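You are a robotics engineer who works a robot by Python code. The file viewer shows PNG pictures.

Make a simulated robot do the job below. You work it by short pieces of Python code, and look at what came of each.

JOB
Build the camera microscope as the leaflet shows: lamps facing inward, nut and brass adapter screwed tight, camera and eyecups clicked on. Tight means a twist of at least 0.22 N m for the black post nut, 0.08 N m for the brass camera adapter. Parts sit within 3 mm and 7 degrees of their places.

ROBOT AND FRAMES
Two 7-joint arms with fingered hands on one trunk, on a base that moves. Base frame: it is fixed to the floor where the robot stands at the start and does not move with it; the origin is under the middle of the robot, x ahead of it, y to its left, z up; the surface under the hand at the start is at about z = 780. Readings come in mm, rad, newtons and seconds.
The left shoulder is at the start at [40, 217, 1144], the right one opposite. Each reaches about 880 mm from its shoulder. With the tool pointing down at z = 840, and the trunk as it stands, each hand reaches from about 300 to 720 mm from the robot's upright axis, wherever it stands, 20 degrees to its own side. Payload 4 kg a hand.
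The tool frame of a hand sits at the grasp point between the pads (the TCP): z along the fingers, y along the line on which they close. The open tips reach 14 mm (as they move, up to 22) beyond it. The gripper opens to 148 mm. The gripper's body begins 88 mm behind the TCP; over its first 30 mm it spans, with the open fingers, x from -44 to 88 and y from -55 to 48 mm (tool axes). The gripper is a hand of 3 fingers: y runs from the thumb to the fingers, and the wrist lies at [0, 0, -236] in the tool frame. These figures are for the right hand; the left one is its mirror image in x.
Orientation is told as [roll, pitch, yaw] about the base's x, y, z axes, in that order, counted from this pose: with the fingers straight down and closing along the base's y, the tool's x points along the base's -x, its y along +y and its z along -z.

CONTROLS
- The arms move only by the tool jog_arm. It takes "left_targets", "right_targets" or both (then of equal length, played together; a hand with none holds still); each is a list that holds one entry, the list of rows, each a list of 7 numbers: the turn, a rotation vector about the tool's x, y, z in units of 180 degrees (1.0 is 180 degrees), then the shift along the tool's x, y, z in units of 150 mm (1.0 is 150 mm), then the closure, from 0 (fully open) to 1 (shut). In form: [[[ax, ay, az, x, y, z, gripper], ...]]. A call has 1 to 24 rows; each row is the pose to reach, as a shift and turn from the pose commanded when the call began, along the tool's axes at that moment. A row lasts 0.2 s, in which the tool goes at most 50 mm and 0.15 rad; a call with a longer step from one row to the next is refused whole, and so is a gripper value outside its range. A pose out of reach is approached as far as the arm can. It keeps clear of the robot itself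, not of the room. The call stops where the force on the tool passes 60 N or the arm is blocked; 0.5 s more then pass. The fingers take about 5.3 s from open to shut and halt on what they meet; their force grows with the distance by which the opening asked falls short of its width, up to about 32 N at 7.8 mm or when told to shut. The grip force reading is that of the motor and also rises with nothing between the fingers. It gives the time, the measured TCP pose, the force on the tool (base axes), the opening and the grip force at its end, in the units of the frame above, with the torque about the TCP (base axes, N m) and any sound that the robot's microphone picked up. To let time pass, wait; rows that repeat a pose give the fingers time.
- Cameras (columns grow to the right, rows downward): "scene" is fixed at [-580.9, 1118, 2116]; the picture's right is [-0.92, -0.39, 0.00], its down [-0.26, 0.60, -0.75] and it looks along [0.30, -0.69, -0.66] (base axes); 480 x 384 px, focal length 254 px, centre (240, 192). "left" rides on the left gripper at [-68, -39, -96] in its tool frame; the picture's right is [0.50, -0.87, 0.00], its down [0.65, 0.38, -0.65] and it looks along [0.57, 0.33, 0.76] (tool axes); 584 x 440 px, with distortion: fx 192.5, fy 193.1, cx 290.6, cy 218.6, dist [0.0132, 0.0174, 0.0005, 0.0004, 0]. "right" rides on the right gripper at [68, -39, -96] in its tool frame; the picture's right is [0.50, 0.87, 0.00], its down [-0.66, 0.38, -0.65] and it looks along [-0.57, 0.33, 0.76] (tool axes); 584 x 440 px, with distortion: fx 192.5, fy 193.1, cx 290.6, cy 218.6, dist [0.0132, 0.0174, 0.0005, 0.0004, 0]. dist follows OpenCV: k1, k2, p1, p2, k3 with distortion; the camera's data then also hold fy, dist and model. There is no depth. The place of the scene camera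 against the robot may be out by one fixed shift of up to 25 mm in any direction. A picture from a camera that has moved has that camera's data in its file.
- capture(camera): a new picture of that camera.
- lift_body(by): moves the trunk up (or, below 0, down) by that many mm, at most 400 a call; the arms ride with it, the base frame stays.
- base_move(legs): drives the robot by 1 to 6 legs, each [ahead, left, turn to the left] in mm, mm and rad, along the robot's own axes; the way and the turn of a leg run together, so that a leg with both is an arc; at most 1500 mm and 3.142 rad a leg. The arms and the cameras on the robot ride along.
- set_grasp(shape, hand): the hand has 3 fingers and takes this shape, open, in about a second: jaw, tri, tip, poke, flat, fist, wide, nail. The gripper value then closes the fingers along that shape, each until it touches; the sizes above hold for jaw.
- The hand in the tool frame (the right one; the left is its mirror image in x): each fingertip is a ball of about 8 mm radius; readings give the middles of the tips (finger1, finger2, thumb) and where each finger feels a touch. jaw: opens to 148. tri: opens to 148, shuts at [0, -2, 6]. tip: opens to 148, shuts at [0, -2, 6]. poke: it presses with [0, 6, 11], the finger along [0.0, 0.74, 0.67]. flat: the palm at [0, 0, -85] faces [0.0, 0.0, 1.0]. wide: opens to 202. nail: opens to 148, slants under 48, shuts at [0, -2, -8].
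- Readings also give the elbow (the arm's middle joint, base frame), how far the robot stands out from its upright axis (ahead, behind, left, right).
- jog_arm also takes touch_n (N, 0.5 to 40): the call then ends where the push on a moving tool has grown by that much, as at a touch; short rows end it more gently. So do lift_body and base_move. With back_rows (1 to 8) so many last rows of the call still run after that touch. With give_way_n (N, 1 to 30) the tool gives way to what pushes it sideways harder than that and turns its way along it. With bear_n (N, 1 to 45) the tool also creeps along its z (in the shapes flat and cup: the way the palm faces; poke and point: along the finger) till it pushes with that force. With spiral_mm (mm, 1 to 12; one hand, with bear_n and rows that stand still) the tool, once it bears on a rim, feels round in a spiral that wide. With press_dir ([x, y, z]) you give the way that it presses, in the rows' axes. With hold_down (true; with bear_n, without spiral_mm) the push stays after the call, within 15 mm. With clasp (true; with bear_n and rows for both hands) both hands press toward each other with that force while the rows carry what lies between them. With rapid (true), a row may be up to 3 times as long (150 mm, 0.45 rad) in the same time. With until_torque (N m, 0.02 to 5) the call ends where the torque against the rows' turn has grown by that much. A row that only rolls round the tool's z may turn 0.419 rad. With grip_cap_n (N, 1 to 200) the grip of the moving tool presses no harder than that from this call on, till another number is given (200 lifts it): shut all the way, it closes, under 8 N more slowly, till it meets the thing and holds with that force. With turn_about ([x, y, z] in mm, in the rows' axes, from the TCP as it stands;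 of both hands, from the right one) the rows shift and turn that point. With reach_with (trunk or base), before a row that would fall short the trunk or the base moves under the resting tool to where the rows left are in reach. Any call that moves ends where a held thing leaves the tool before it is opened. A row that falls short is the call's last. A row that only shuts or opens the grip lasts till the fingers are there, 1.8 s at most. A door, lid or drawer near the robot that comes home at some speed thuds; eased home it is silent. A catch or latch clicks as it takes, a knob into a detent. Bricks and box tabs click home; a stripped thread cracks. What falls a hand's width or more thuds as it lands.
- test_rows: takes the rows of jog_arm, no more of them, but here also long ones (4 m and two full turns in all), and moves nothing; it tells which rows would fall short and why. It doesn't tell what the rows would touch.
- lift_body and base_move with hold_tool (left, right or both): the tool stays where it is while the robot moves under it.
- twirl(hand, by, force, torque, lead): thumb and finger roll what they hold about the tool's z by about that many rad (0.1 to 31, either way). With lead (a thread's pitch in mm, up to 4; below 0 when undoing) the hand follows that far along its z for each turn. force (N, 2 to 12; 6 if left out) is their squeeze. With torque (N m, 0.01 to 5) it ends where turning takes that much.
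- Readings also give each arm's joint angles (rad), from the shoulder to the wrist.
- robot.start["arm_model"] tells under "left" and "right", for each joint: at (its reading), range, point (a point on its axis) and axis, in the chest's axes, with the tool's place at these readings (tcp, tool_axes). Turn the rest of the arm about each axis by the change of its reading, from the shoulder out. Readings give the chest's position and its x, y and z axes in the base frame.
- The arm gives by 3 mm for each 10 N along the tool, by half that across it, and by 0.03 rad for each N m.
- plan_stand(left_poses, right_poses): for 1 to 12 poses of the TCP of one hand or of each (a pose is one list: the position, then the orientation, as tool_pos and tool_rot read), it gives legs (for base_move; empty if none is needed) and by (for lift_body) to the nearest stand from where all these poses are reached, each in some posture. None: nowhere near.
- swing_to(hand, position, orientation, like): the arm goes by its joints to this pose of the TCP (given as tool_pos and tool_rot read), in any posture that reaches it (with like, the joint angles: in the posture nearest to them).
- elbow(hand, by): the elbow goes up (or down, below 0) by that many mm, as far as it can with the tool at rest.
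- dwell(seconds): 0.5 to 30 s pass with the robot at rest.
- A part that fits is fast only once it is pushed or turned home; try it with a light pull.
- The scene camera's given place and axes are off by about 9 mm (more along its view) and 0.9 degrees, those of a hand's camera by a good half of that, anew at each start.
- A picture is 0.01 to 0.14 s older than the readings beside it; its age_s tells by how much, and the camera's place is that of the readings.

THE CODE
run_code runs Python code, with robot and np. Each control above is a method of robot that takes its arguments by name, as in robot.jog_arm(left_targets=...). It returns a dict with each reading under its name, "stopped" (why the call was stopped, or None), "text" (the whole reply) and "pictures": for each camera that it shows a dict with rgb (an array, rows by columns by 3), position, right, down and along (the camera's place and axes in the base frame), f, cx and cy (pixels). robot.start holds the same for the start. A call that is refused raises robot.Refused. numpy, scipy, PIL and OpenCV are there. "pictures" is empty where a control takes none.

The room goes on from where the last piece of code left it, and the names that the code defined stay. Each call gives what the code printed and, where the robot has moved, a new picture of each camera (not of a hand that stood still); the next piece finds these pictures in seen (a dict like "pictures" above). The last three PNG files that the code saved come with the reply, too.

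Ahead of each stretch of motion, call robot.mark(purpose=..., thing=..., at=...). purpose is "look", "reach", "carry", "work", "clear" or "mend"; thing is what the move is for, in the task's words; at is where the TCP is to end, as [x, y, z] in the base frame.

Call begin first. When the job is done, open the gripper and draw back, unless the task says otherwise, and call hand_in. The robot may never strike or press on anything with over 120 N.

Request:
begin()

```text
The code runs in /workdir/runs/start0.
t: 0.0
left_tool_pos: [368.4, 263.6, 1054.9]
left_tool_rot: [0.0, 0.0, 0.001]
left_ft_force: [-0.1, 0.5, -0.2]
left_torque: [-0.01, 0.03, -0.02]
left_grip_width: 147.9
left_finger_force: 0.2
left_shape: jaw
left_fingertips: [[-71.6, 40.8, 6.0], [71.6, 41.3, 5.8], [0.0, -81.5, 6.6]]
left_joint angles: [1.843, 0.991, -1.363, 2.182, -2.042, 2.314, -1.168]
left_elbow: [253.0, 507.0, 1208.6]
right_tool_pos: [445.2, -84.7, 1058.5]
right_tool_rot: [0.0, 0.001, -0.002]
right_ft_force: [0.1, 0.3, -0.5]
right_torque: [-0.03, 0.01, -0.01]
right_grip_width: 147.8
right_finger_force: 0.1
right_shape: jaw
right_fingertips: [[71.1, 41.8, 5.7], [-71.3, 41.2, 6.2], [0.4, -82.0, 6.0]]
right_joint angles: [1.838, 0.452, -1.433, 1.822, -2.037, 2.178, 2.222]
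right_elbow: [366.3, -351.7, 1236.3]
trunk travel left (down, up): [-315.0, 191.0]
robot x, y, heading: [-0.9, 1.1, 0.003]
stands out: [527.0, 276.0, 575.0, 411.0]
chest position: [5.3, 1.4, 1144.1]
chest axes: [[1.0, 0.0, -0.0043], [0.0, 1.0, -0.0009], [0.0043, 0.0009, 1.0]]
at 0 s; pictures: scene, right, left
```

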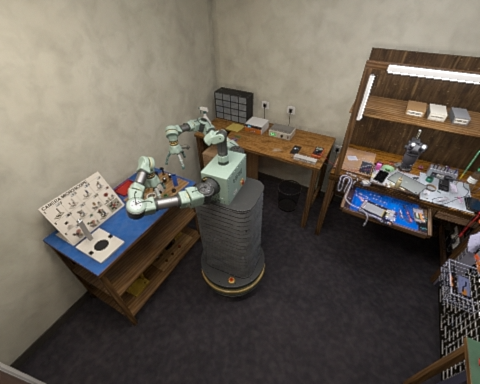

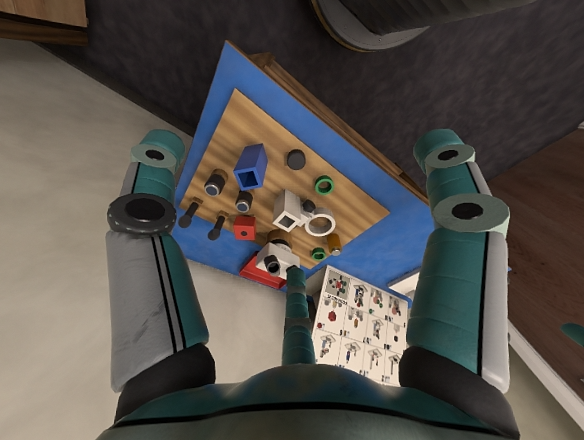

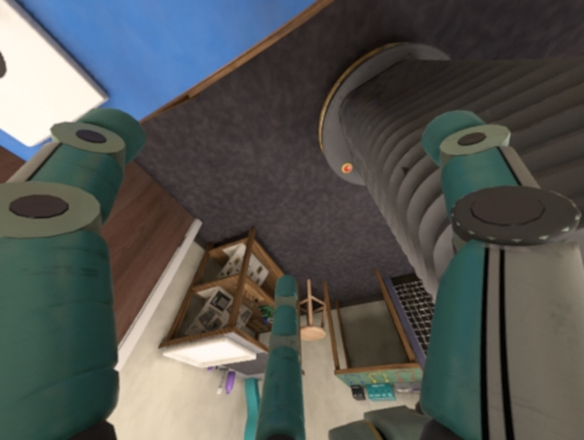

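```python
from PIL import Image
import cv2, json
print(robot.start.keys())
P=robot.start['pictures']
for k,v in P.items():
    print(k,{a:b for a,b in v.items() if a!='rgb'})
def save(img,name,box=None,s=3):
    im=Image.fromarray(np.asarray(img).astype(np.uint8))
    if box: im=im.crop(box)
    im=im.resize((int(im.width*s),int(im.height*s)),Image.LANCZOS)
    im.save(name)
save(P['scene']['rgb'],'a.png',(20,130,220,330),5)
save(P['right']['rgb'],'b.png',(160,80,420,400),4)
print(robot.start['arm_model'])
```

```text
dict_keys(['stopped', 'text', 't', 'left_tool_pos', 'left_tool_rot', 'left_ft_force', 'left_torque', 'left_grip_width', 'left_finger_force', 'left_shape', 'left_fingertips', 'left_joint angles', 'left_elbow', 'right_tool_pos', 'right_tool_rot', 'right_ft_force', 'right_torque', 'right_grip_width', 'right_finger_force', 'right_shape', 'right_fingertips', 'right_joint angles', 'right_elbow', 'trunk travel left (down, up)', 'robot x, y, heading', 'stands out', 'chest position', 'chest axes', 'pictures', 'arm_model'])
scene {'position': array([-580.9, 1118. , 2116. ]), 'right': array([-0.919 , -0.3944,  0.    ]), 'down': array([-0.2595,  0.6047, -0.753 ]), 'along': array([ 0.297, -0.692, -0.658]), 'f': 253.8, 'cx': 240.0, 'cy': 192.0, 'age_s': 0.044}
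right {'position': array([ 374.9, -122.8, 1154.1]), 'right': array([-0.4977,  0.8673,  0.0022]), 'down': array([0.658 , 0.3759, 0.6526]), 'along': array([ 0.5652,  0.3263, -0.7577]), 'f': 192.5, 'cx': 290.6, 'cy': 218.6, 'fy': 193.1, 'dist': array([0.0132, 0.0174, 0.0005, 0.0004, 0.    ]), 'model': 'radial', 'age_s': 0.036}
left {'position': array([ 436.6,  223.9, 1152.5]), 'right': array([-4.993e-01, -8.665e-01,  7.000e-04]), 'down': array([-0.6557,  0.3783,  0.6534]), 'along': array([-0.5664,  0.3258, -0.757 ]), 'f': 192.5, 'cx': 290.6, 'cy': 218.6, 'fy': 193.1, 'dist': array([0.0132, 0.0174, 0.0005, 0.0004, 0.    ]), 'model': 'radial', 'age_s': 0.036}
{'left': {'at': [1.84377, 0.99187, -1.36363, 2.18079, -2.04186, 2.31466, -1.16675], 'range': [[-1.15192, 2.96706], [-0.40143, 2.56563], [-2.56563, 2.56563], [0.03491, 2.51327], [-2.86234, 2.86234], [-2.86234, 2.86234], [-3.00197, 3.00197]], 'point': [[35.1, 145.4, 1.1], [35.1, 215.6, 1.2], [92.8, 307.3, 17.7], [249.3, 505.1, 68.8], [301.4, 434.9, 102.8], [357.7, 261.4, 151.8], [358.1, 261.4, 96.8]], 'axis': [[0.0, -1.0, -0.0009], [-0.2737, -0.0008, 0.9618], [-0.5262, -0.837, -0.1505], [0.4335, -0.1117, -0.8942], [-0.2982, 0.9186, -0.2594], [0.3367, 0.7959, 0.5032], [-0.0077, -0.0005, 1.0]], 'slides': [False, False, False, False, False, False, False], 'tcp': [359.5, 261.5, -83.9], 'tool_axes': [[-1.0, 0.0001, -0.0077], [0.0001, 1.0, 0.0005], [0.0077, 0.0005, -1.0]]}, 'right': {'at': [1.83713, 0.45256, -1.43379, 1.82195, -2.03662, 2.17835, 2.22268], 'range': [[-1.15192, 2.96706], [-0.40143, 2.56563], [-2.56563, 2.56563], [0.03491, 2.51327], [-2.86234, 2.86234], [-2.86234, 2.86234], [-3.00197, 3.00197]], 'point': [[35.1, -147.4, 0.8], [35.1, -217.6, 0.8], [130.1, -265.5, 27.1], [363.1, -350.6, 95.9], [404.8, -270.3, 120.8],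 [433.8, -86.8, 155.0], [434.2, -86.7, 100.0]], 'axis': [[0.0, -1.0, -0.0009], [0.2673, 0.0008, -0.9636], [0.8666, -0.4375, 0.24], [-0.3224, -0.1237, 0.9385], [0.1536, 0.9714, 0.1808], [-0.5204, 0.6907, -0.5022], [0.0065, 0.002, -1.0]], 'slides': [False, False, False, False, False, False, False], 'tcp': [435.4, -86.4, -80.7], 'tool_axes': [[-1.0, 0.0024, -0.0065], [0.0024, 1.0, 0.002], [0.0065, 0.002, -1.0]]}}
at 0 s; pictures: a.png, b.png
```

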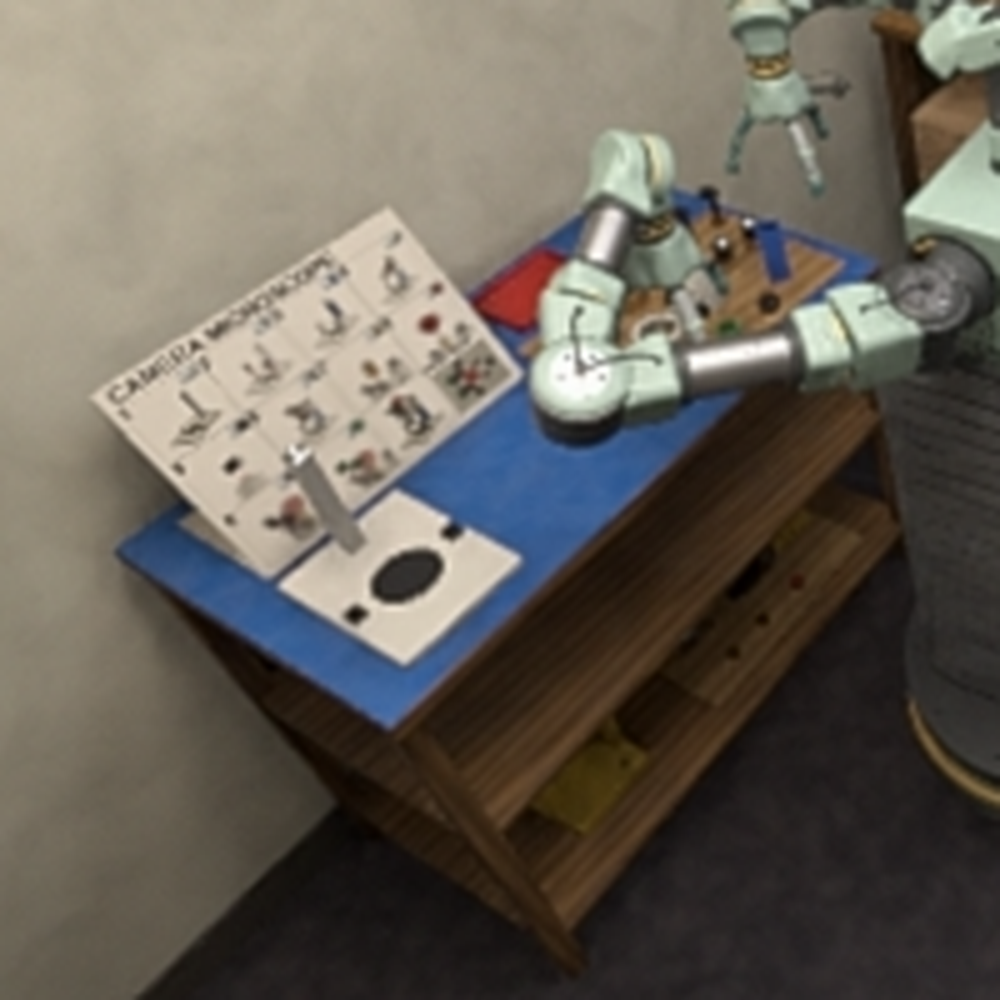

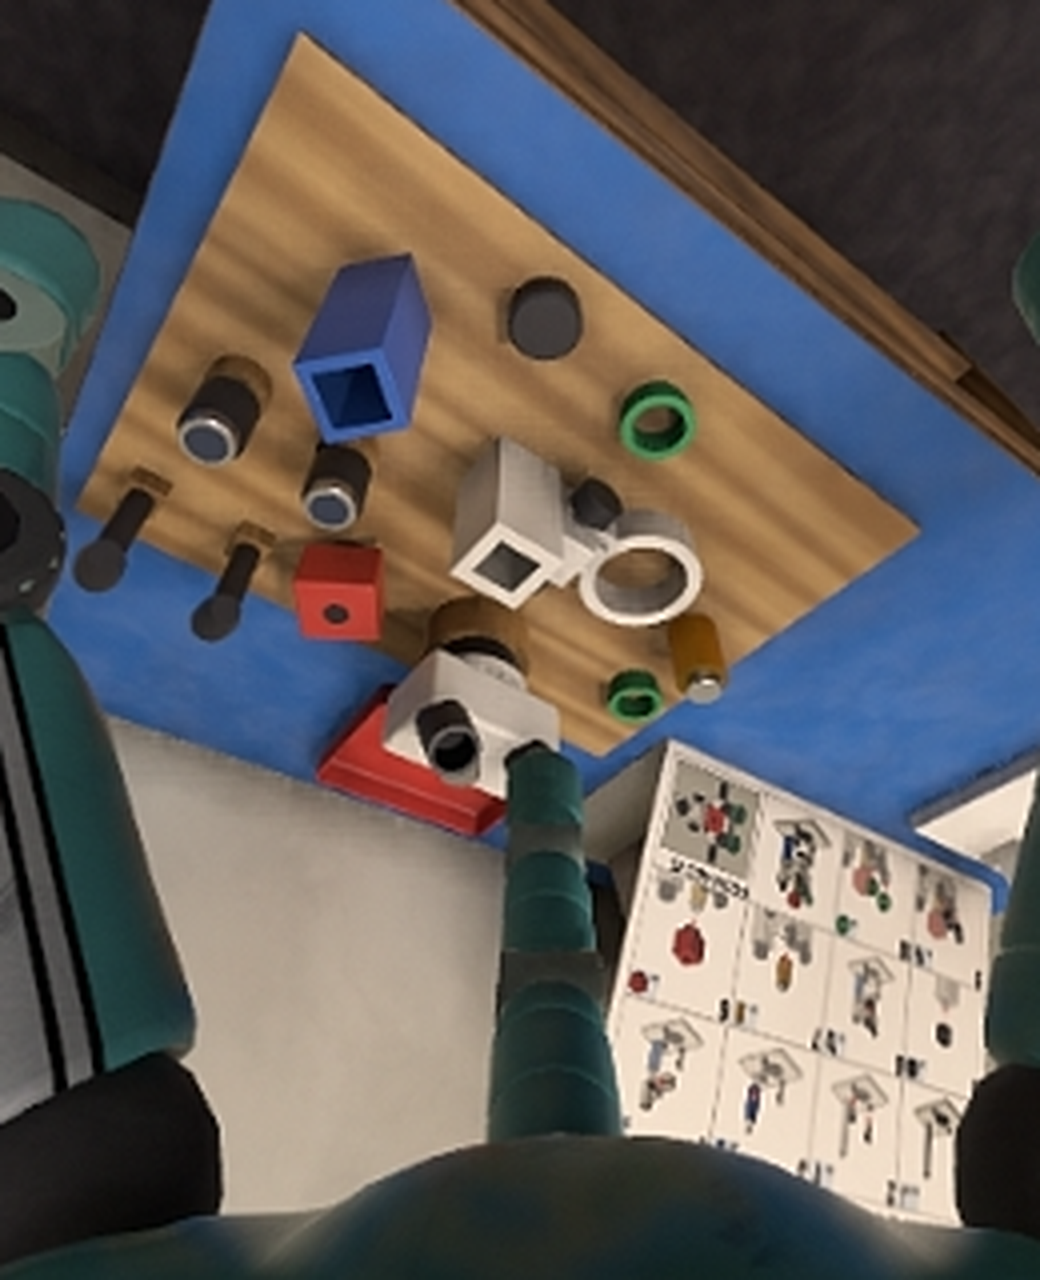

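```python
from scipy.spatial.transform import Rotation as Rot
np.set_printoptions(precision=3,suppress=True,linewidth=160)
def ray(pic,u,v):
    f=pic['f']; fy=pic.get('fy',f)
    K=np.array([[f,0,pic['cx']],[0,fy,pic['cy']],[0,0,1.]])
    d=np.array(pic.get('dist',np.zeros(5)),float)
    x,y=cv2.undistortPointsIter(np.array([[[u,v]]],float),K,d,None,None,(3,100,1e-9))[0,0]
    r=pic['right']*x+pic['down']*y+pic['along']
    return np.array(pic['position'],float),r/np.linalg.norm(r)
def onz(pic,u,v,z):
    o,r=ray(pic,u,v); return o+r*(z-o[2])/r[2]
def proj(pic,p):
    p=np.atleast_2d(np.array(p,float))-pic['position']
    X=p@pic['right'];Y=p@pic['down'];Z=p@pic['along']
    x=X/Z;y=Y/Z
    k1,k2,p1,p2,k3=pic.get('dist',np.zeros(5))
    r2=x*x+y*y; k=1+k1*r2+k2*r2*r2+k3*r2**3
    xd=x*k+2*p1*x*y+p2*(r2+2*x*x); yd=y*k+p1*(r2+2*y*y)+2*p2*x*y
    uv=np.stack([pic['f']*xd+pic['cx'],pic.get('fy',pic['f'])*yd+pic['cy']],1)
    uv[Z<=0]=-1e4
    return uv
def tri(obs):
    A=np.zeros((3,3));b=np.zeros(3)
    for pic,u,v in obs:
        o,r=ray(pic,u,v); M=np.eye(3)-np.outer(r,r);A+=M;b+=M@o
    p=np.linalg.solve(A,b)
    return p,[np.round(proj(pic,p)[0]-[u,v],1) for pic,u,v in obs]
def ortho(pic,z,xr,yr,s=2):
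    # top view: up = +x, left = +y
    xs=np.arange(xr[1],xr[0],-1/s); ys=np.arange(yr[1],yr[0],-1/s)
    X,Y=np.meshgrid(xs,ys,indexing='ij')
    uv=proj(pic,np.stack([X.ravel(),Y.ravel(),np.full(X.size,z)],1)).astype(np.float32)
    return cv2.remap(np.asarray(pic['rgb']),uv[:,0].reshape(X.shape),uv[:,1].reshape(X.shape),cv2.INTER_CUBIC)
S0=P['scene'];R0=P['right'];L0=P['left']
def sc(u,v,z): return onz(S0,20+u/5-.5,130+v/5-.5,z)
for n,(u,v) in dict(tl=(117,550),tn=(388,728),tr=(880,268),b1=(280,585),b2=(397,490),b3=(521,560),b4=(406,663),post=(350,545),l1=(265,578),l2=(524,376)).items(): print(n,sc(u,v,780),sc(u,v,795))
def rc(u,v,z): return onz(R0,160+u/4-.5,80+v/4-.5,z)
for n,(u,v) in dict(a=(301,32),b=(919,531),c=(600,756),d=(78,508),leaf=(668,740),leaf2=(995,885),base=(912,824)).items(): print(n,rc(u,v,783))
save(ortho(R0,783,(300,900),(-400,600),1.2),'a.png',s=1)
save(ortho(S0,783,(300,900),(-400,800),1),'b.png',s=1)
print(onz(L0,107,97,795),onz(L0,30,146,795))
```

```text
tl [1028.004  662.251  780.   ] [1009.94   667.368  795.   ]
tn [496.51  716.345 780.   ] [484.413 720.855 795.   ]
tr [ 407.428 -244.353  780.   ] [ 396.332 -229.057  795.   ]
b1 [783.179 618.412 780.   ] [767.864 624.022 795.   ]
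b2 [769.619 438.642 780.   ] [754.456 446.27  795.   ]
b3 [527.102 465.1   780.   ] [514.662 472.43  795.   ]
b4 [544.892 642.041 780.   ] [532.252 647.384 795.   ]
post [752.497 535.006 780.   ] [737.527 541.551 795.   ]
l1 [810.267 618.041 780.   ] [794.648 623.654 795.   ]
l2 [769.081 192.46  780.   ] [753.924 202.851 795.   ]
a [ 457.423 -177.147  783.   ]
b [513.154 237.851 783.   ]
c [807.152 197.387 783.   ]
d [ 751.236 -214.29   783.   ]
leaf [762.14  232.562 783.   ]
leaf2 [791.143 651.76  783.   ]
base [753.221 496.472 783.   ]
[526.188 500.179 795.   ] [543.195 689.874 795.   ]
at 0 s; pictures: a.png, b.png
```

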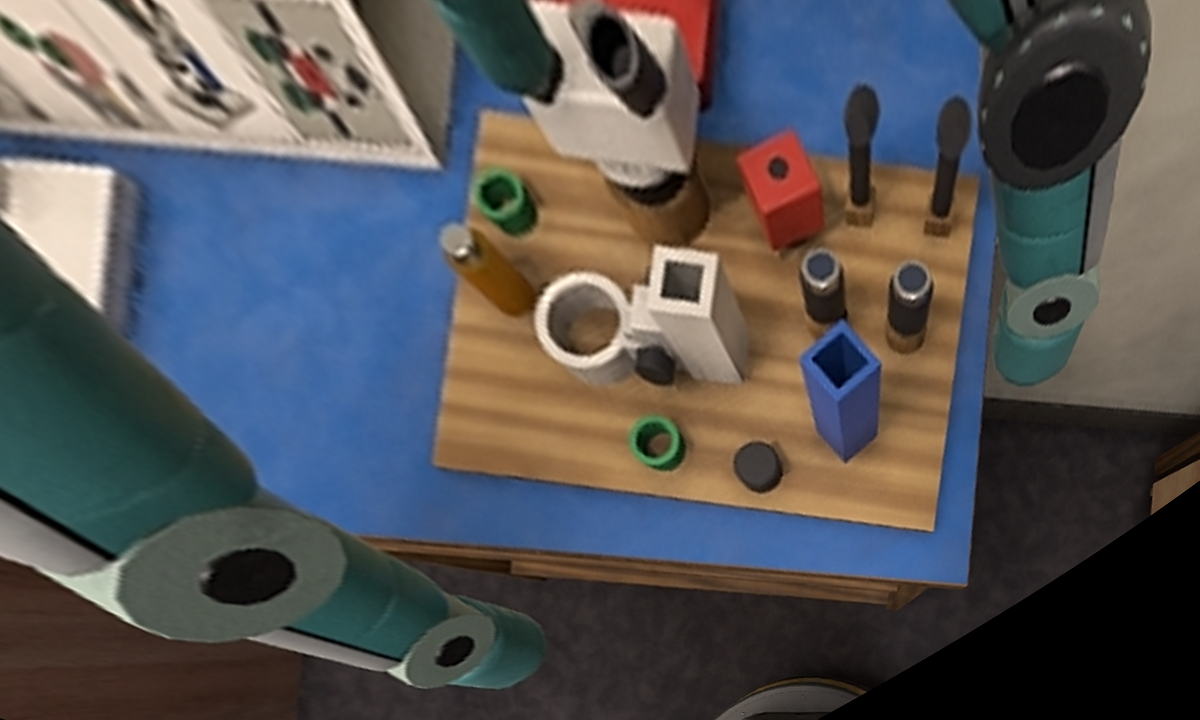

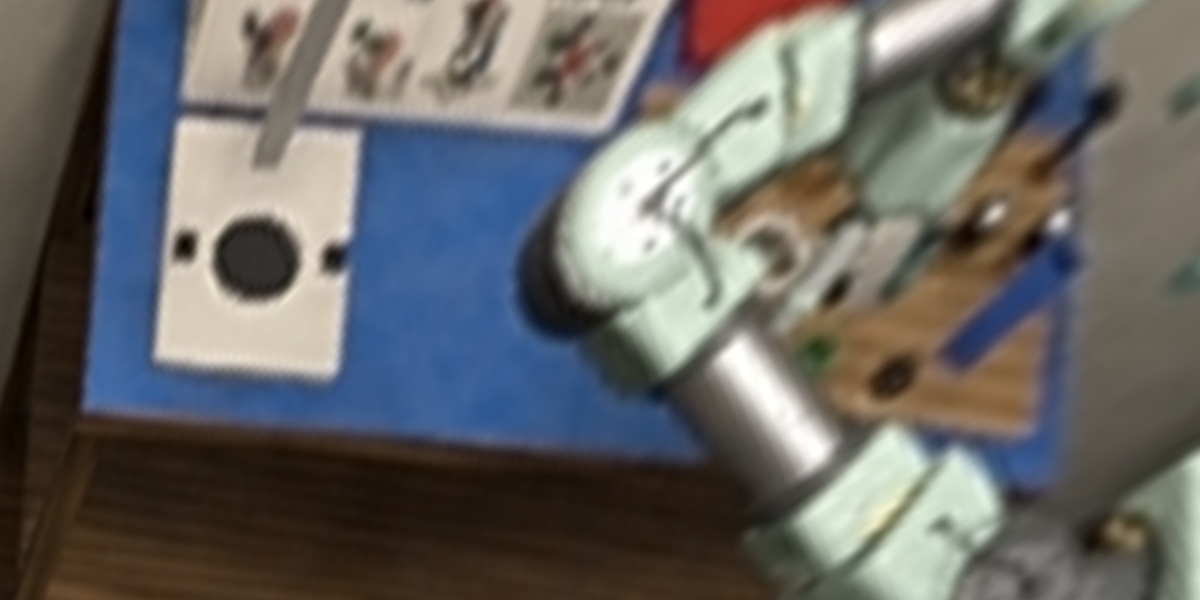

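```python
def sray(u,v): return ray(S0,20+u/5-.5,130+v/5-.5)
bl=sc(265,578,783);br=sc(524,376,783)
ex=(br-bl)/np.linalg.norm(br-bl); print(ex,np.linalg.norm(br-bl))
for (u,v),b in (((91,398),bl),((388,205),br)):
    o,r=sray(u,v); t=((b-o)@ex)/(r@ex); p=o+t*r; print(p,p-b,np.linalg.norm(p-b))
o,r=sray(298,455); pb=sc(350,545,797)
for z in (950,980,1000,1020,1040): print(z,o+r*(z-o[2])/r[2],pb)
def rect(pic,o,ex,ey,w,h,s):
    a=np.arange(0,w,1/s);b=np.arange(h,0,-1/s)
    B,A=np.meshgrid(b,a,indexing='ij')
    pts=o+A.ravel()[:,None]*ex+B.ravel()[:,None]*ey
    uv=proj(pic,pts).astype(np.float32)
    return cv2.remap(np.asarray(pic['rgb']),uv[:,0].reshape(A.shape),uv[:,1].reshape(A.shape),cv2.INTER_CUBIC)
ey=(p-br)/np.linalg.norm(p-br)
save(rect(R0,np.array([803,657,783.]),ex,ey,440,380,2.5),'a.png',s=1)
save(rect(S0,bl,ex,ey,440,380,2.5),'b.png',s=1)
```

```text
[-0.096 -0.995  0.   ] 426.60903003246796
[ 962.935  604.087 1034.845] [155.792 -15.077 251.845] 296.52021754583774
[ 926.02   179.057 1045.448] [159.97  -15.481 262.448] 307.74827178395515
950 [754.555 530.631 950.   ] [735.53  542.424 797.   ]
980 [720.195 545.743 980.   ] [735.53  542.424 797.   ]
1000 [ 697.288  555.818 1000.   ] [735.53  542.424 797.   ]
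1020 [ 674.382  565.893 1020.   ] [735.53  542.424 797.   ]
1040 [ 651.475  575.968 1040.   ] [735.53  542.424 797.   ]
at 0 s; pictures: a.png, b.png
```

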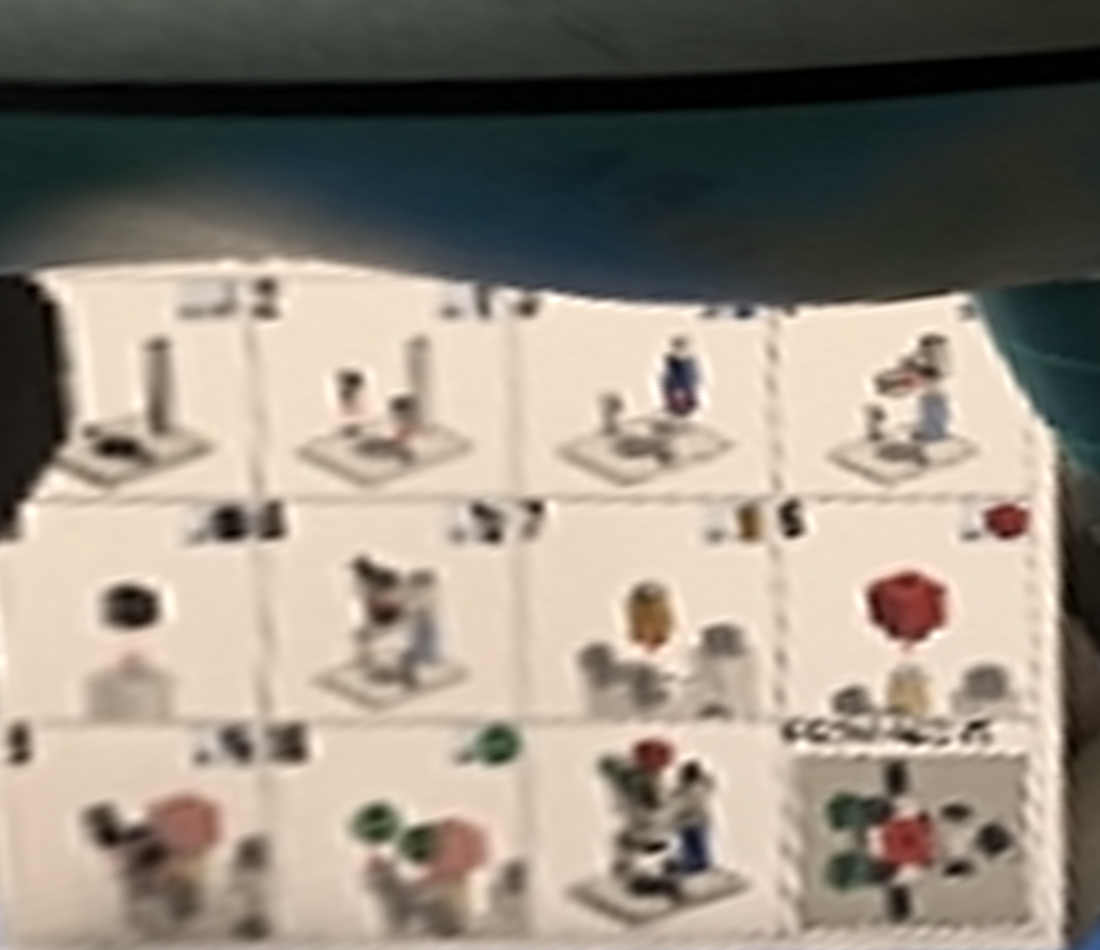

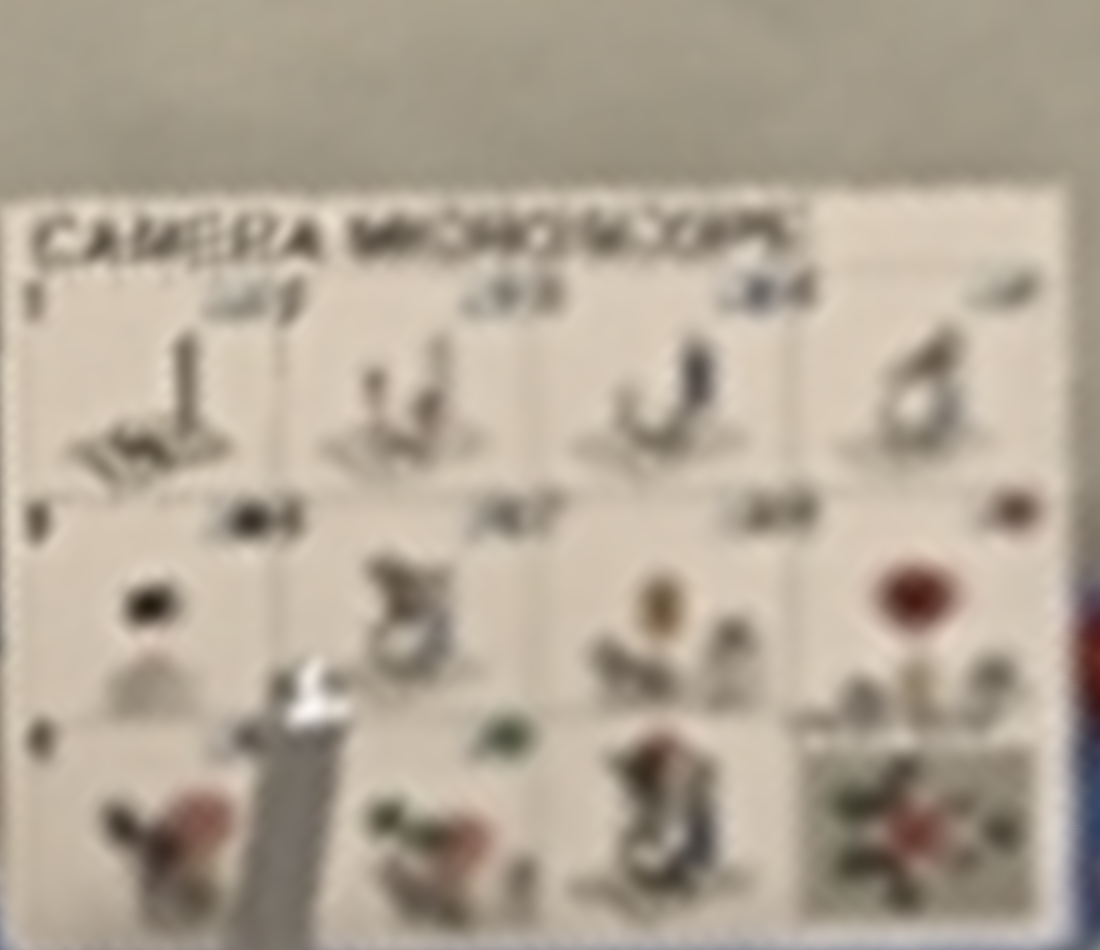

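```python
from scipy.optimize import least_squares
AM=robot.start['arm_model']
D0=np.diag([-1.,1,-1])
def Rtool(rpy): return Rot.from_euler('xyz',rpy).as_matrix()@D0
def rpy_of(R): return Rot.from_matrix(R@D0).as_euler('xyz')
def Rz(d): return Rot.from_euler('z',d,degrees=True).as_matrix()
def Ryaw(d): return Rz(d)@D0
def fk(h,q,pts=False):
    m=AM[h]; R=np.eye(3); t=np.zeros(3); out=[]
    for i in range(7):
        a=np.array(m['axis'][i]);a=a/np.linalg.norm(a);p=np.array(m['point'][i])
        out.append(R@p+t)
        Ri=Rot.from_rotvec(a*(q[i]-m['at'][i])).as_matrix()
        t=R@(p-Ri@p)+t; R=R@Ri
    res=(R@np.array(m['tcp'])+t, R@np.array(m['tool_axes']).T)
    return res+(out,) if pts else res
def ik(h,p,R,stand,q0=None,w=2.):
    x,y,hd,zc=stand; Rb=Rz(hd); c=np.array([x,y,zc])+Rb@np.array([6.,0,0])
    pl=Rb.T@(np.array(p)-c); Rl=Rb.T@R
    rg=np.array(AM[h]['range']); q0=np.array(AM[h]['at'] if q0 is None else q0)
    def f(q):
        a,b=fk(h,q); return np.r_[a-pl,300*Rot.from_matrix(b@Rl.T).as_rotvec(),w*(q-q0)*[1,1,1,1,1,1,.1]]
    s=least_squares(f,np.clip(q0,rg[:,0]+.03,rg[:,1]-.03),bounds=(rg[:,0]+.02,rg[:,1]-.02))
    return s.x,np.linalg.norm(s.fun[:6])
print(onz(L0,140,121,780),onz(L0,318,0,780),onz(R0,225,40,780),onz(R0,420,194,780))
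for st in [(150,360,30,1144),(150,340,20,1144),(150,340,20,1250),(150,360,30,1250)]:
    print(st)
    for p,yw in [((712,-182,870),0),((540,-108,870),0),((508,-33,795),0),((723,171,795),0),((665,660,890),0),((745,570,1100),0),((745,570,890),0),((655,580,1130),0)]:
        q,e=ik('right',p,Ryaw(yw),st); print(p,q,round(e,1))
print(robot.plan_stand(right_poses=[[712,-182,870,0,0,0],[508,-33,795,0,0,0],[745,570,1100,0,0,0],[665,660,890,0,0,0],[723,171,795,0,0,0]]))
```

```text
[485.047 500.33  780.   ] [456.772 172.07  780.   ] [ 412.996 -206.44   780.   ] [442.231 258.939 780.   ]
(150, 360, 30, 1144)
(712, -182, 870) [ 1.68   1.78  -1.778  1.232 -2.111  1.773  0.998] 0.0
(540, -108, 870) [ 1.7    2.253 -1.733  2.061 -2.281  1.894  1.302] 0.0
(508, -33, 795) [ 1.64   2.205 -2.047  2.288 -2.338  1.535  1.784] 0.0
(723, 171, 795) [ 1.338  1.311 -1.667  1.835 -2.161  1.525  2.197] 0.0
(665, 660, 890) [ 1.529  0.044 -1.564  0.98  -2.21   1.888  2.426] 0.0
(745, 570, 1100) [ 1.905  0.171 -1.63   0.783 -2.154  2.27   1.903] 0.1
(745, 570, 890) [ 1.527  0.276 -1.556  1.049 -2.212  1.89   2.262] 0.0
(655, 580, 1130) [ 1.97   0.218 -1.556  1.153 -2.083  2.295  2.236] 0.0
(150, 340, 20, 1144)
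(712, -182, 870) [ 1.538  1.514 -1.676  1.248 -2.063  1.735  1.118] 0.0
(540, -108, 870) [ 1.671  1.948 -1.771  2.098 -2.226  1.815  1.507] 0.0
(508, -33, 795) [ 1.522  1.835 -1.998  2.305 -2.307  1.445  2.029] 0.0
(723, 171, 795) [ 1.315  1.004 -1.574  1.699 -2.23   1.646  2.137] 0.0
(665, 660, 890) [ 1.531 -0.381 -1.572  0.397 -2.187  1.859  2.108] 5.9
(745, 570, 1100) [ 1.886 -0.269 -1.641  0.194 -2.185  2.275  1.575] 17.2
(745, 570, 890) [ 1.534 -0.164 -1.569  0.473 -2.191  1.875  1.958] 0.2
(655, 580, 1130) [ 1.972 -0.133 -1.574  0.734 -2.099  2.308  1.982] 0.1
(150, 340, 20, 1250)
(712, -182, 870) [ 1.231  1.423 -1.701  1.135 -1.787  1.336  1.223] 0.0
(540, -108, 870) [ 1.567  1.847 -2.084  1.999 -2.167  1.307  1.761] 0.0
(508, -33, 795) [ 1.21   1.604 -2.118  2.113 -2.396  0.963  2.398] 0.0
(723, 171, 795) [ 1.1    0.916 -1.568  1.524 -2.256  1.417  2.176] 0.0
(665, 660, 890) [ 1.341 -0.381 -1.572  0.368 -2.224  1.648  2.187] 14.5
(745, 570, 1100) [ 1.711 -0.227 -1.594  0.319 -2.18   2.08   1.764] 0.4
(745, 570, 890) [ 1.358 -0.273 -1.557  0.204 -2.18   1.651  1.909] 4.6
(655, 580, 1130) [ 1.77  -0.04  -1.537  1.01  -2.129  2.101  2.266] 0.0
(150, 360, 30, 1250)
(712, -182, 870) [ 1.504  1.662 -2.095  1.117 -1.625  1.238  1.13 ] 0.0
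(540, -108, 870) [ 1.728  2.199 -2.109  1.962 -2.249  1.466  1.504] 0.0
(508, -33, 795) [ 1.613  1.984 -2.468  2.097 -2.386  1.02   2.146] 0.0
(723, 171, 795) [ 1.086  1.199 -1.662  1.662 -2.163  1.242  2.288] 0.0
(665, 660, 890) [ 1.347  0.005 -1.578  0.869 -2.256  1.71   2.449] 0.1
(745, 570, 1100) [ 1.712  0.258 -1.57   1.004 -2.172  2.068  2.146] 0.0
(745, 570, 890) [ 1.346  0.236 -1.552  0.946 -2.246  1.704  2.295] 0.0
(655, 580, 1130) [ 1.765  0.283 -1.528  1.353 -2.129  2.112  2.455] 0.0
{'stopped': None, 'text': 'legs: [[150.0, 300.0, 0.0], [0.0, 0.0, 1.047]]\nby: 0.0', 'legs': [[150.0, 300.0, 0.0], [0.0, 0.0, 1.047]], 'by': 0.0, 'pictures': {}}
at 0 s; pictures: scene
```

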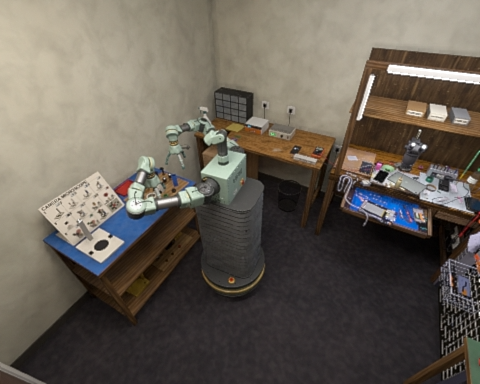

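```python
print(onz(L0,195,222,0),onz(L0,120,355,0))
robot.mark(purpose="reach",thing="parts and microscope base",at=[572,508,1058])
r=robot.base_move(legs=[[236,314,0.5236]])
print(r['text'])
```

```text
[ -74.434 1399.82     0.   ] [-1711.269  5068.983     0.   ]
t: 3.0
left_tool_pos: [326.4, 780.5, 1054.7]
left_tool_rot: [-0.004, 0.004, 0.53]
left_ft_force: [-1.1, 0.4, 0.0]
left_torque: [0.0, 0.03, -0.02]
left_grip_width: 147.9
left_finger_force: 0.2
left_shape: jaw
left_fingertips: [[-71.6, 40.8, 6.0], [71.6, 41.3, 5.8], [0.0, -81.5, 6.6]]
left_joint angles: [1.843, 0.993, -1.363, 2.18, -2.04, 2.314, -1.168]
left_elbow: [106.1, 929.7, 1208.9]
right_tool_pos: [568.4, 517.2, 1058.3]
right_tool_rot: [-0.002, 0.003, 0.525]
right_ft_force: [-0.1, -0.3, 0.0]
right_torque: [-0.02, 0.01, -0.01]
right_grip_width: 147.8
right_finger_force: 0.2
right_shape: jaw
right_fingertips: [[71.1, 41.8, 5.7], [-71.3, 41.2, 6.2], [0.4, -82.0, 6.0]]
right_joint angles: [1.838, 0.452, -1.435, 1.82, -2.037, 2.18, 2.22]
right_elbow: [636.7, 249.4, 1239.4]
trunk travel left (down, up): [-315.0, 191.0]
robot x, y, heading: [141.7, 364.8, 0.527]
stands out: [528.0, 276.0, 577.0, 410.0]
chest position: [146.1, 369.5, 1142.4]
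chest axes: [[0.8635, 0.5043, -0.0048], [-0.5043, 0.8635, -0.0017], [0.0033, 0.004, 1.0]]
at 3 s; pictures: scene, right, left
```

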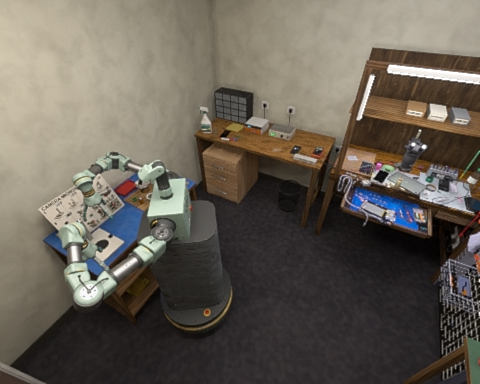

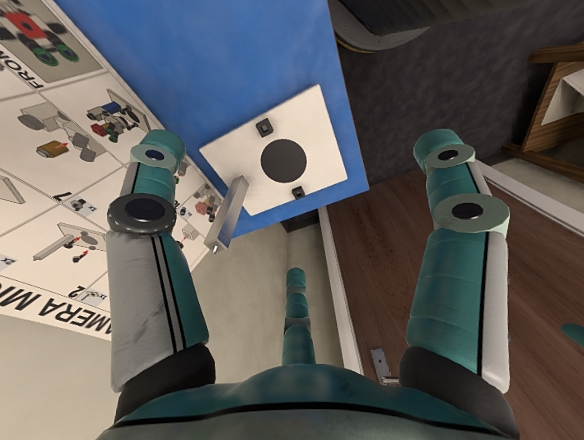

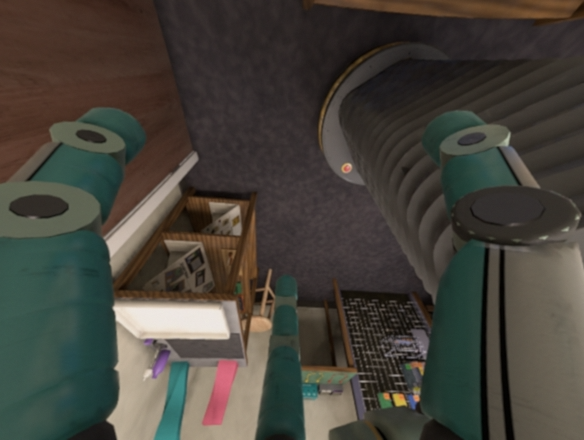

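```python
PICS={'R0':dict(R0,tp=np.array(robot.start['right_tool_pos']),tr=np.array(robot.start['right_tool_rot']),tips=robot.start['right_fingertips'])}
last=r
def snap(name,cam='right',n=6):
    acc=None
    for i in range(n):
        c=robot.capture(camera=cam); p=c['pictures'][cam]
        acc=p['rgb'].astype(float) if acc is None else acc+p['rgb']
    p=dict(p); p['rgb']=np.round(acc/n).astype(np.uint8)
    if cam!='scene':
        p['tp']=np.array(last[cam+'_tool_pos']);p['tr']=np.array(last[cam+'_tool_rot']);p['tips']=last[cam+'_fingertips']
    PICS[name]=p
    return p,c
R1,c=snap('R1')
print(c['text']); print({a:b for a,b in R1.items() if a!='rgb'})
save(R1['rgb'],'a.png',(180,70,380,270),5)
save(rect(R1,np.array([803,657,783.]),ex,ey,440,330,3),'b.png',s=1)
```

```text
taken
{'position': array([ 528. ,  450.5, 1153.9]), 'right': array([-0.868,  0.496, -0.001]), 'down': array([0.377, 0.659, 0.651]), 'along': array([ 0.323,  0.565, -0.759]), 'f': 192.5, 'cx': 290.6, 'cy': 218.6, 'fy': 193.1, 'dist': array([0.013, 0.017, 0.001, 0.   , 0.   ]), 'model': 'radial', 'age_s': 0.037, 'tp': array([ 568.4,  517.2, 1058.3]), 'tr': array([-0.002,  0.003,  0.525]), 'tips': [[71.1, 41.8, 5.7], [-71.3, 41.2, 6.2], [0.4, -82.0, 6.0]]}
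at 3 s; pictures: a.png, b.png
```

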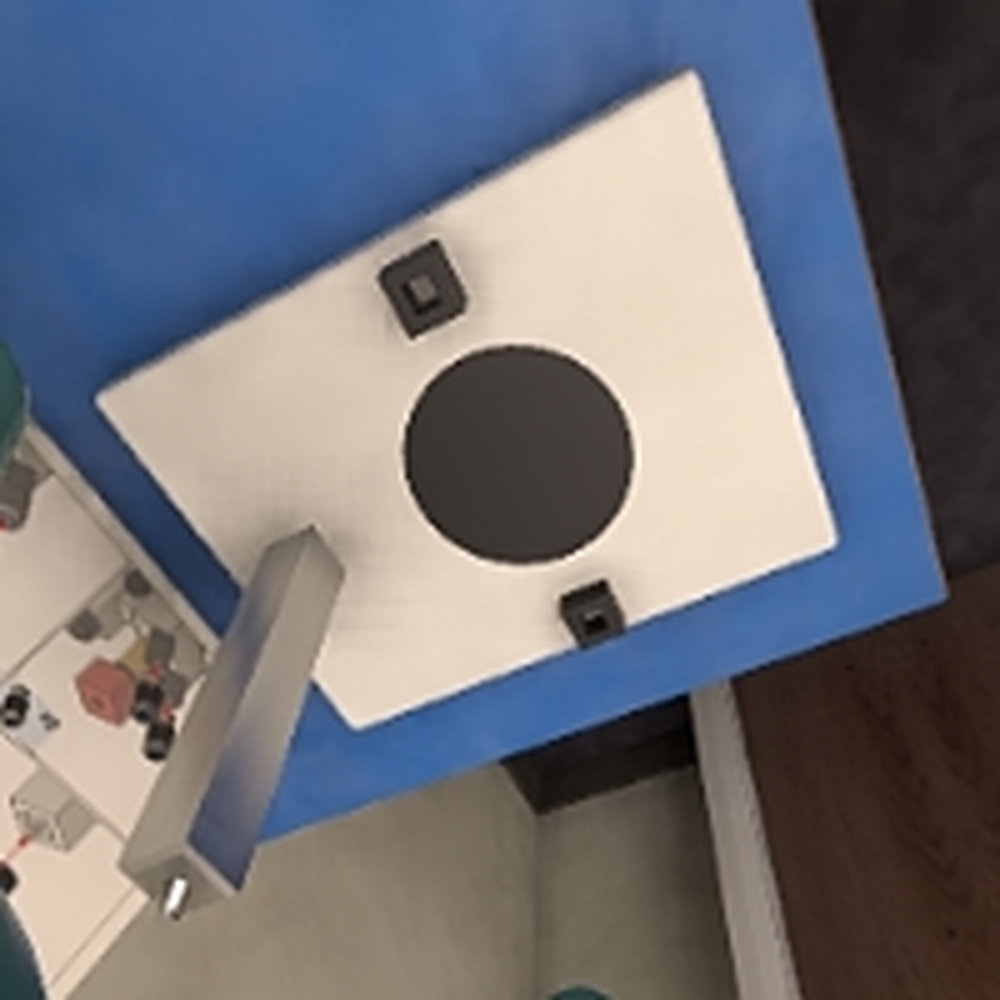

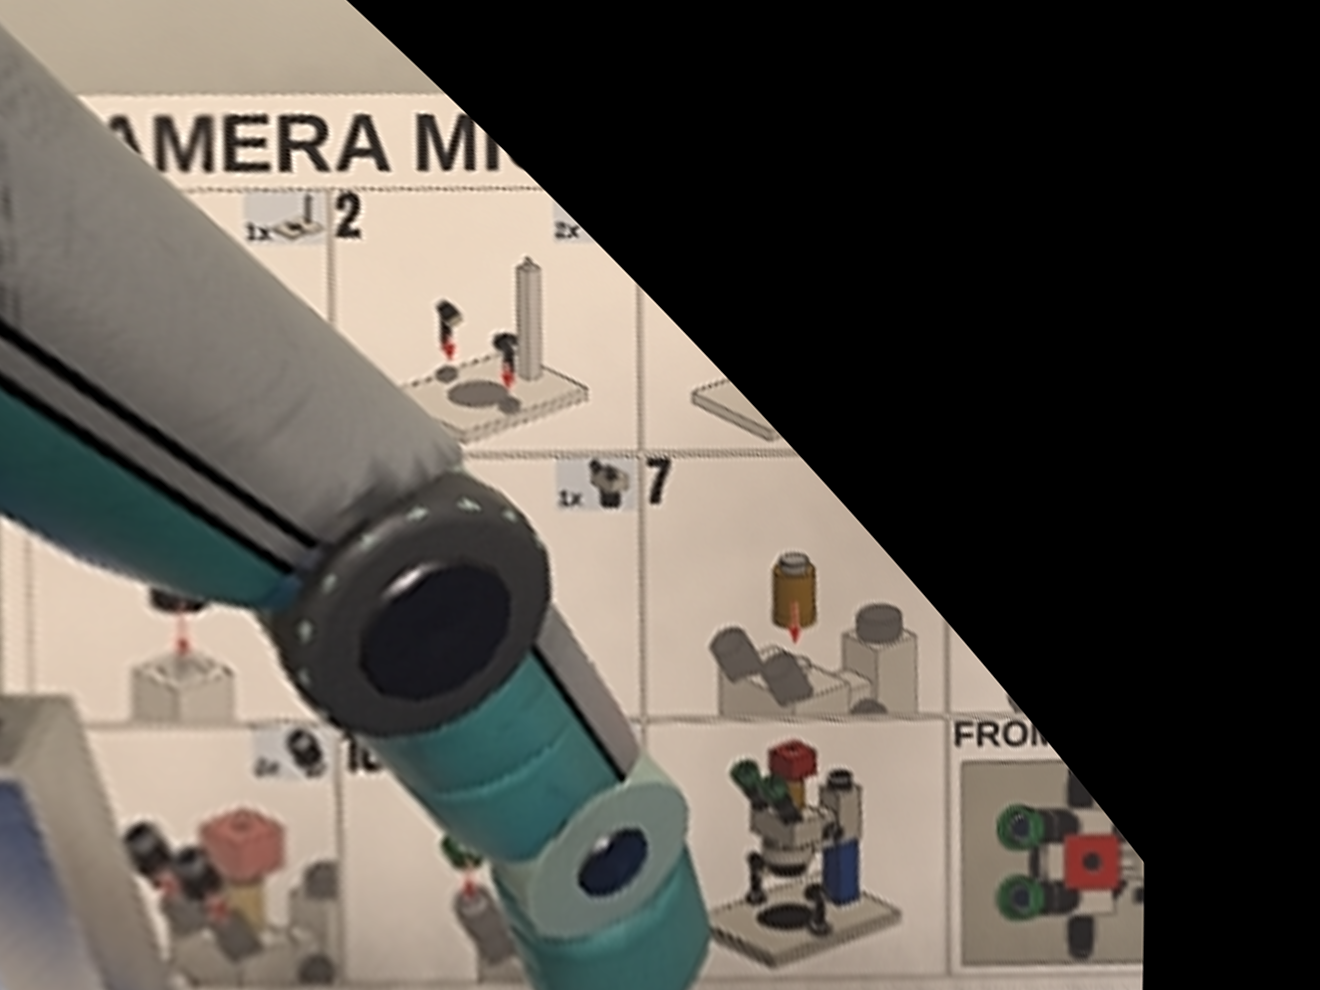

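```python
from scipy.spatial.transform import Slerp
from scipy.ndimage import gaussian_filter1d
GRIP={'right':0.,'left':0.}
def pose(h='right'): return np.array(last[h+'_tool_pos'],float),Rtool(last[h+'_tool_rot'])
def rows_from(poses,grips,h='right',base=None):
    p0,R0_=base or pose(h)
    return [[*map(float,Rot.from_matrix(R0_.T@R).as_rotvec()/np.pi),*map(float,R0_.T@(np.array(p)-p0)/150),float(np.clip(g,0,1))] for (p,R),g in zip(poses,grips)]
def plan(wps,h='right',v=40,w=0.135,blend=12,ease=True,nmin=1,base=None):
    # wps: list of (p,R,grip); None keeps the former
    p0,R0_=base or pose(h); W=[(p0,R0_,GRIP[h])]
    for p,R,g in wps:
        W.append((W[-1][0] if p is None else np.array(p,float),W[-1][1] if R is None else R,W[-1][2] if g is None else g))
    T=[0]
    for a,b in zip(W,W[1:]):
        T.append(T[-1]+max(np.linalg.norm(b[0]-a[0])/v,Rot.from_matrix(a[1].T@b[1]).magnitude()/w,1e-3))
    T=np.array(T); tt=np.linspace(0,T[-1],1001)
    Pp=np.stack([np.interp(tt,T,[x[0][i] for x in W]) for i in range(3)],1)
    if len(W)>2 and blend:
        sg=min(blend/v/(tt[1]-tt[0]),200); pad=int(4*sg)+1
        E=np.r_[2*Pp[0]-Pp[pad:0:-1],Pp,2*Pp[-1]-Pp[-2:-pad-2:-1]]
        Pp=gaussian_filter1d(E,sg,axis=0)[pad:-pad]
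    sl=Slerp(T,Rot.from_matrix([x[1] for x in W]))
    n=max(nmin,1)
    while True:
        sp=np.array([min(1,(i+1)/3,(n-i)/3) for i in range(n)]) if ease else np.ones(n)
        if sp.sum()>=T[-1]: break
        n+=1
    ts=np.clip(np.cumsum(sp)/sp.sum()*T[-1],0,T[-1])
    poses=[(np.array([np.interp(t,tt,Pp[:,i]) for i in range(3)]),sl(t).as_matrix()) for t in ts]
    grips=[W[min(len(W)-1,int(np.searchsorted(T,t-1e-9)))][2] for t in ts]
    return poses,grips
def show(r,h='right'):
    print('t',r['t'],'stop:',r['stopped'],'| pos',r[h+'_tool_pos'],'rot deg',np.round(np.degrees(r[h+'_tool_rot']),2),'| F',r[h+'_ft_force'],'T',r[h+'_torque'],'| w',r[h+'_grip_width'],'gf',r[h+'_finger_force'],'\n  tips',r[h+'_fingertips'],'q',r[h+'_joint angles'])
    std=('t','left_','right_tool','right_ft','right_torque','right_grip_w','right_finger_force','right_shape','right_fingertips','right_joint','right_elbow','trunk','robot x','stands','chest')
    for l in r['text'].split('\n'):
        if l.startswith('t:') or l.startswith(std[1:]): continue
        print('  >',l)
def send(rows,h='right',quiet=False,**kw):
    global last
    r=robot.jog_arm(**{h+'_targets':[rows]},**kw); last=r; GRIP[h]=rows[-1][6]
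    if not quiet: show(r,h)
    return r
def go(wps,h='right',test=False,v=40,w=0.135,blend=12,ease=True,nmin=1,**kw):
    poses,grips=plan(wps,h,v,w,blend,ease,nmin)
    if test:
        k=max(1,int(np.ceil(len(poses)/24))); idx=list(range(len(poses)-1,-1,-k))[::-1]
        t=robot.test_rows(**{h+'_targets':[rows_from([poses[i] for i in idx],[grips[i] for i in idx],h)]}); print(len(poses),'rows:',t['text']); return t
    base=pose(h)
    while poses:
        r=send(rows_from(poses[:24],grips[:24],h,base),h,quiet=len(poses)>24,**kw)
        if r['stopped']:
            if len(poses)>24: show(r,h)
            break
        base=poses[:24][-1]; poses=poses[24:];grips=grips[24:]
    return r
STAND=(141.7,364.8,30.2,1142.4)
print(ik('right',(630,430,1030),Ryaw(-18),STAND,last['right_joint angles']))
go([((630,430,1030),Ryaw(-18),0)],test=True)
```

```text
(array([ 1.792,  0.71 , -1.482,  1.885, -2.087,  2.163,  2.86 ]), np.float64(0.004517106470522713))
9 rows: every row is in reach
right fingertips at the last pose, as now bent (base frame): [[574.0, 488.0, 1025.0], [709.0, 445.0, 1025.0], [604.0, 349.0, 1024.0]]
at 3 s; pictures: scene
```

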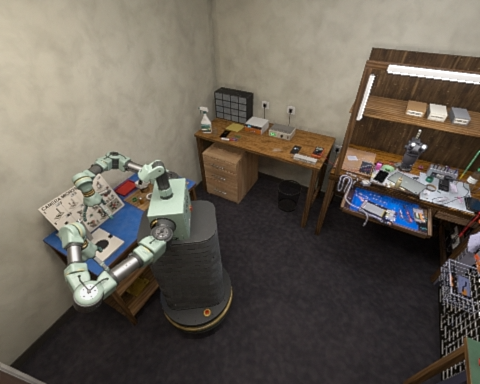

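```python
robot.mark(purpose="look",thing="leaflet",at=[655,385,1020])
go([((655,385,1020),Ryaw(-18),0)])
R2,c=snap('R2')
save(rect(R2,np.array([803,657,783.]),ex,ey,440,310,3.4),'b.png',s=1)
```

```text
t 6.0 stop: None | pos [654.2, 383.1, 1021.1] rot deg [ -0.06  -0.11 -17.76] | F [0.3, 1.2, 0.4] T [-0.04, 0.0, 0.0] | w 147.8 gf 0.0 
  tips [[71.1, 41.8, 5.7], [-71.3, 41.2, 6.2], [0.4, -82.0, 6.0]] q [1.744, 0.848, -1.424, 1.925, -2.171, 2.239, 2.714]
  > right joints allow a turn about the tool's z of: [0.698, -5.76]
at 6 s; pictures: scene, right, b.png
```

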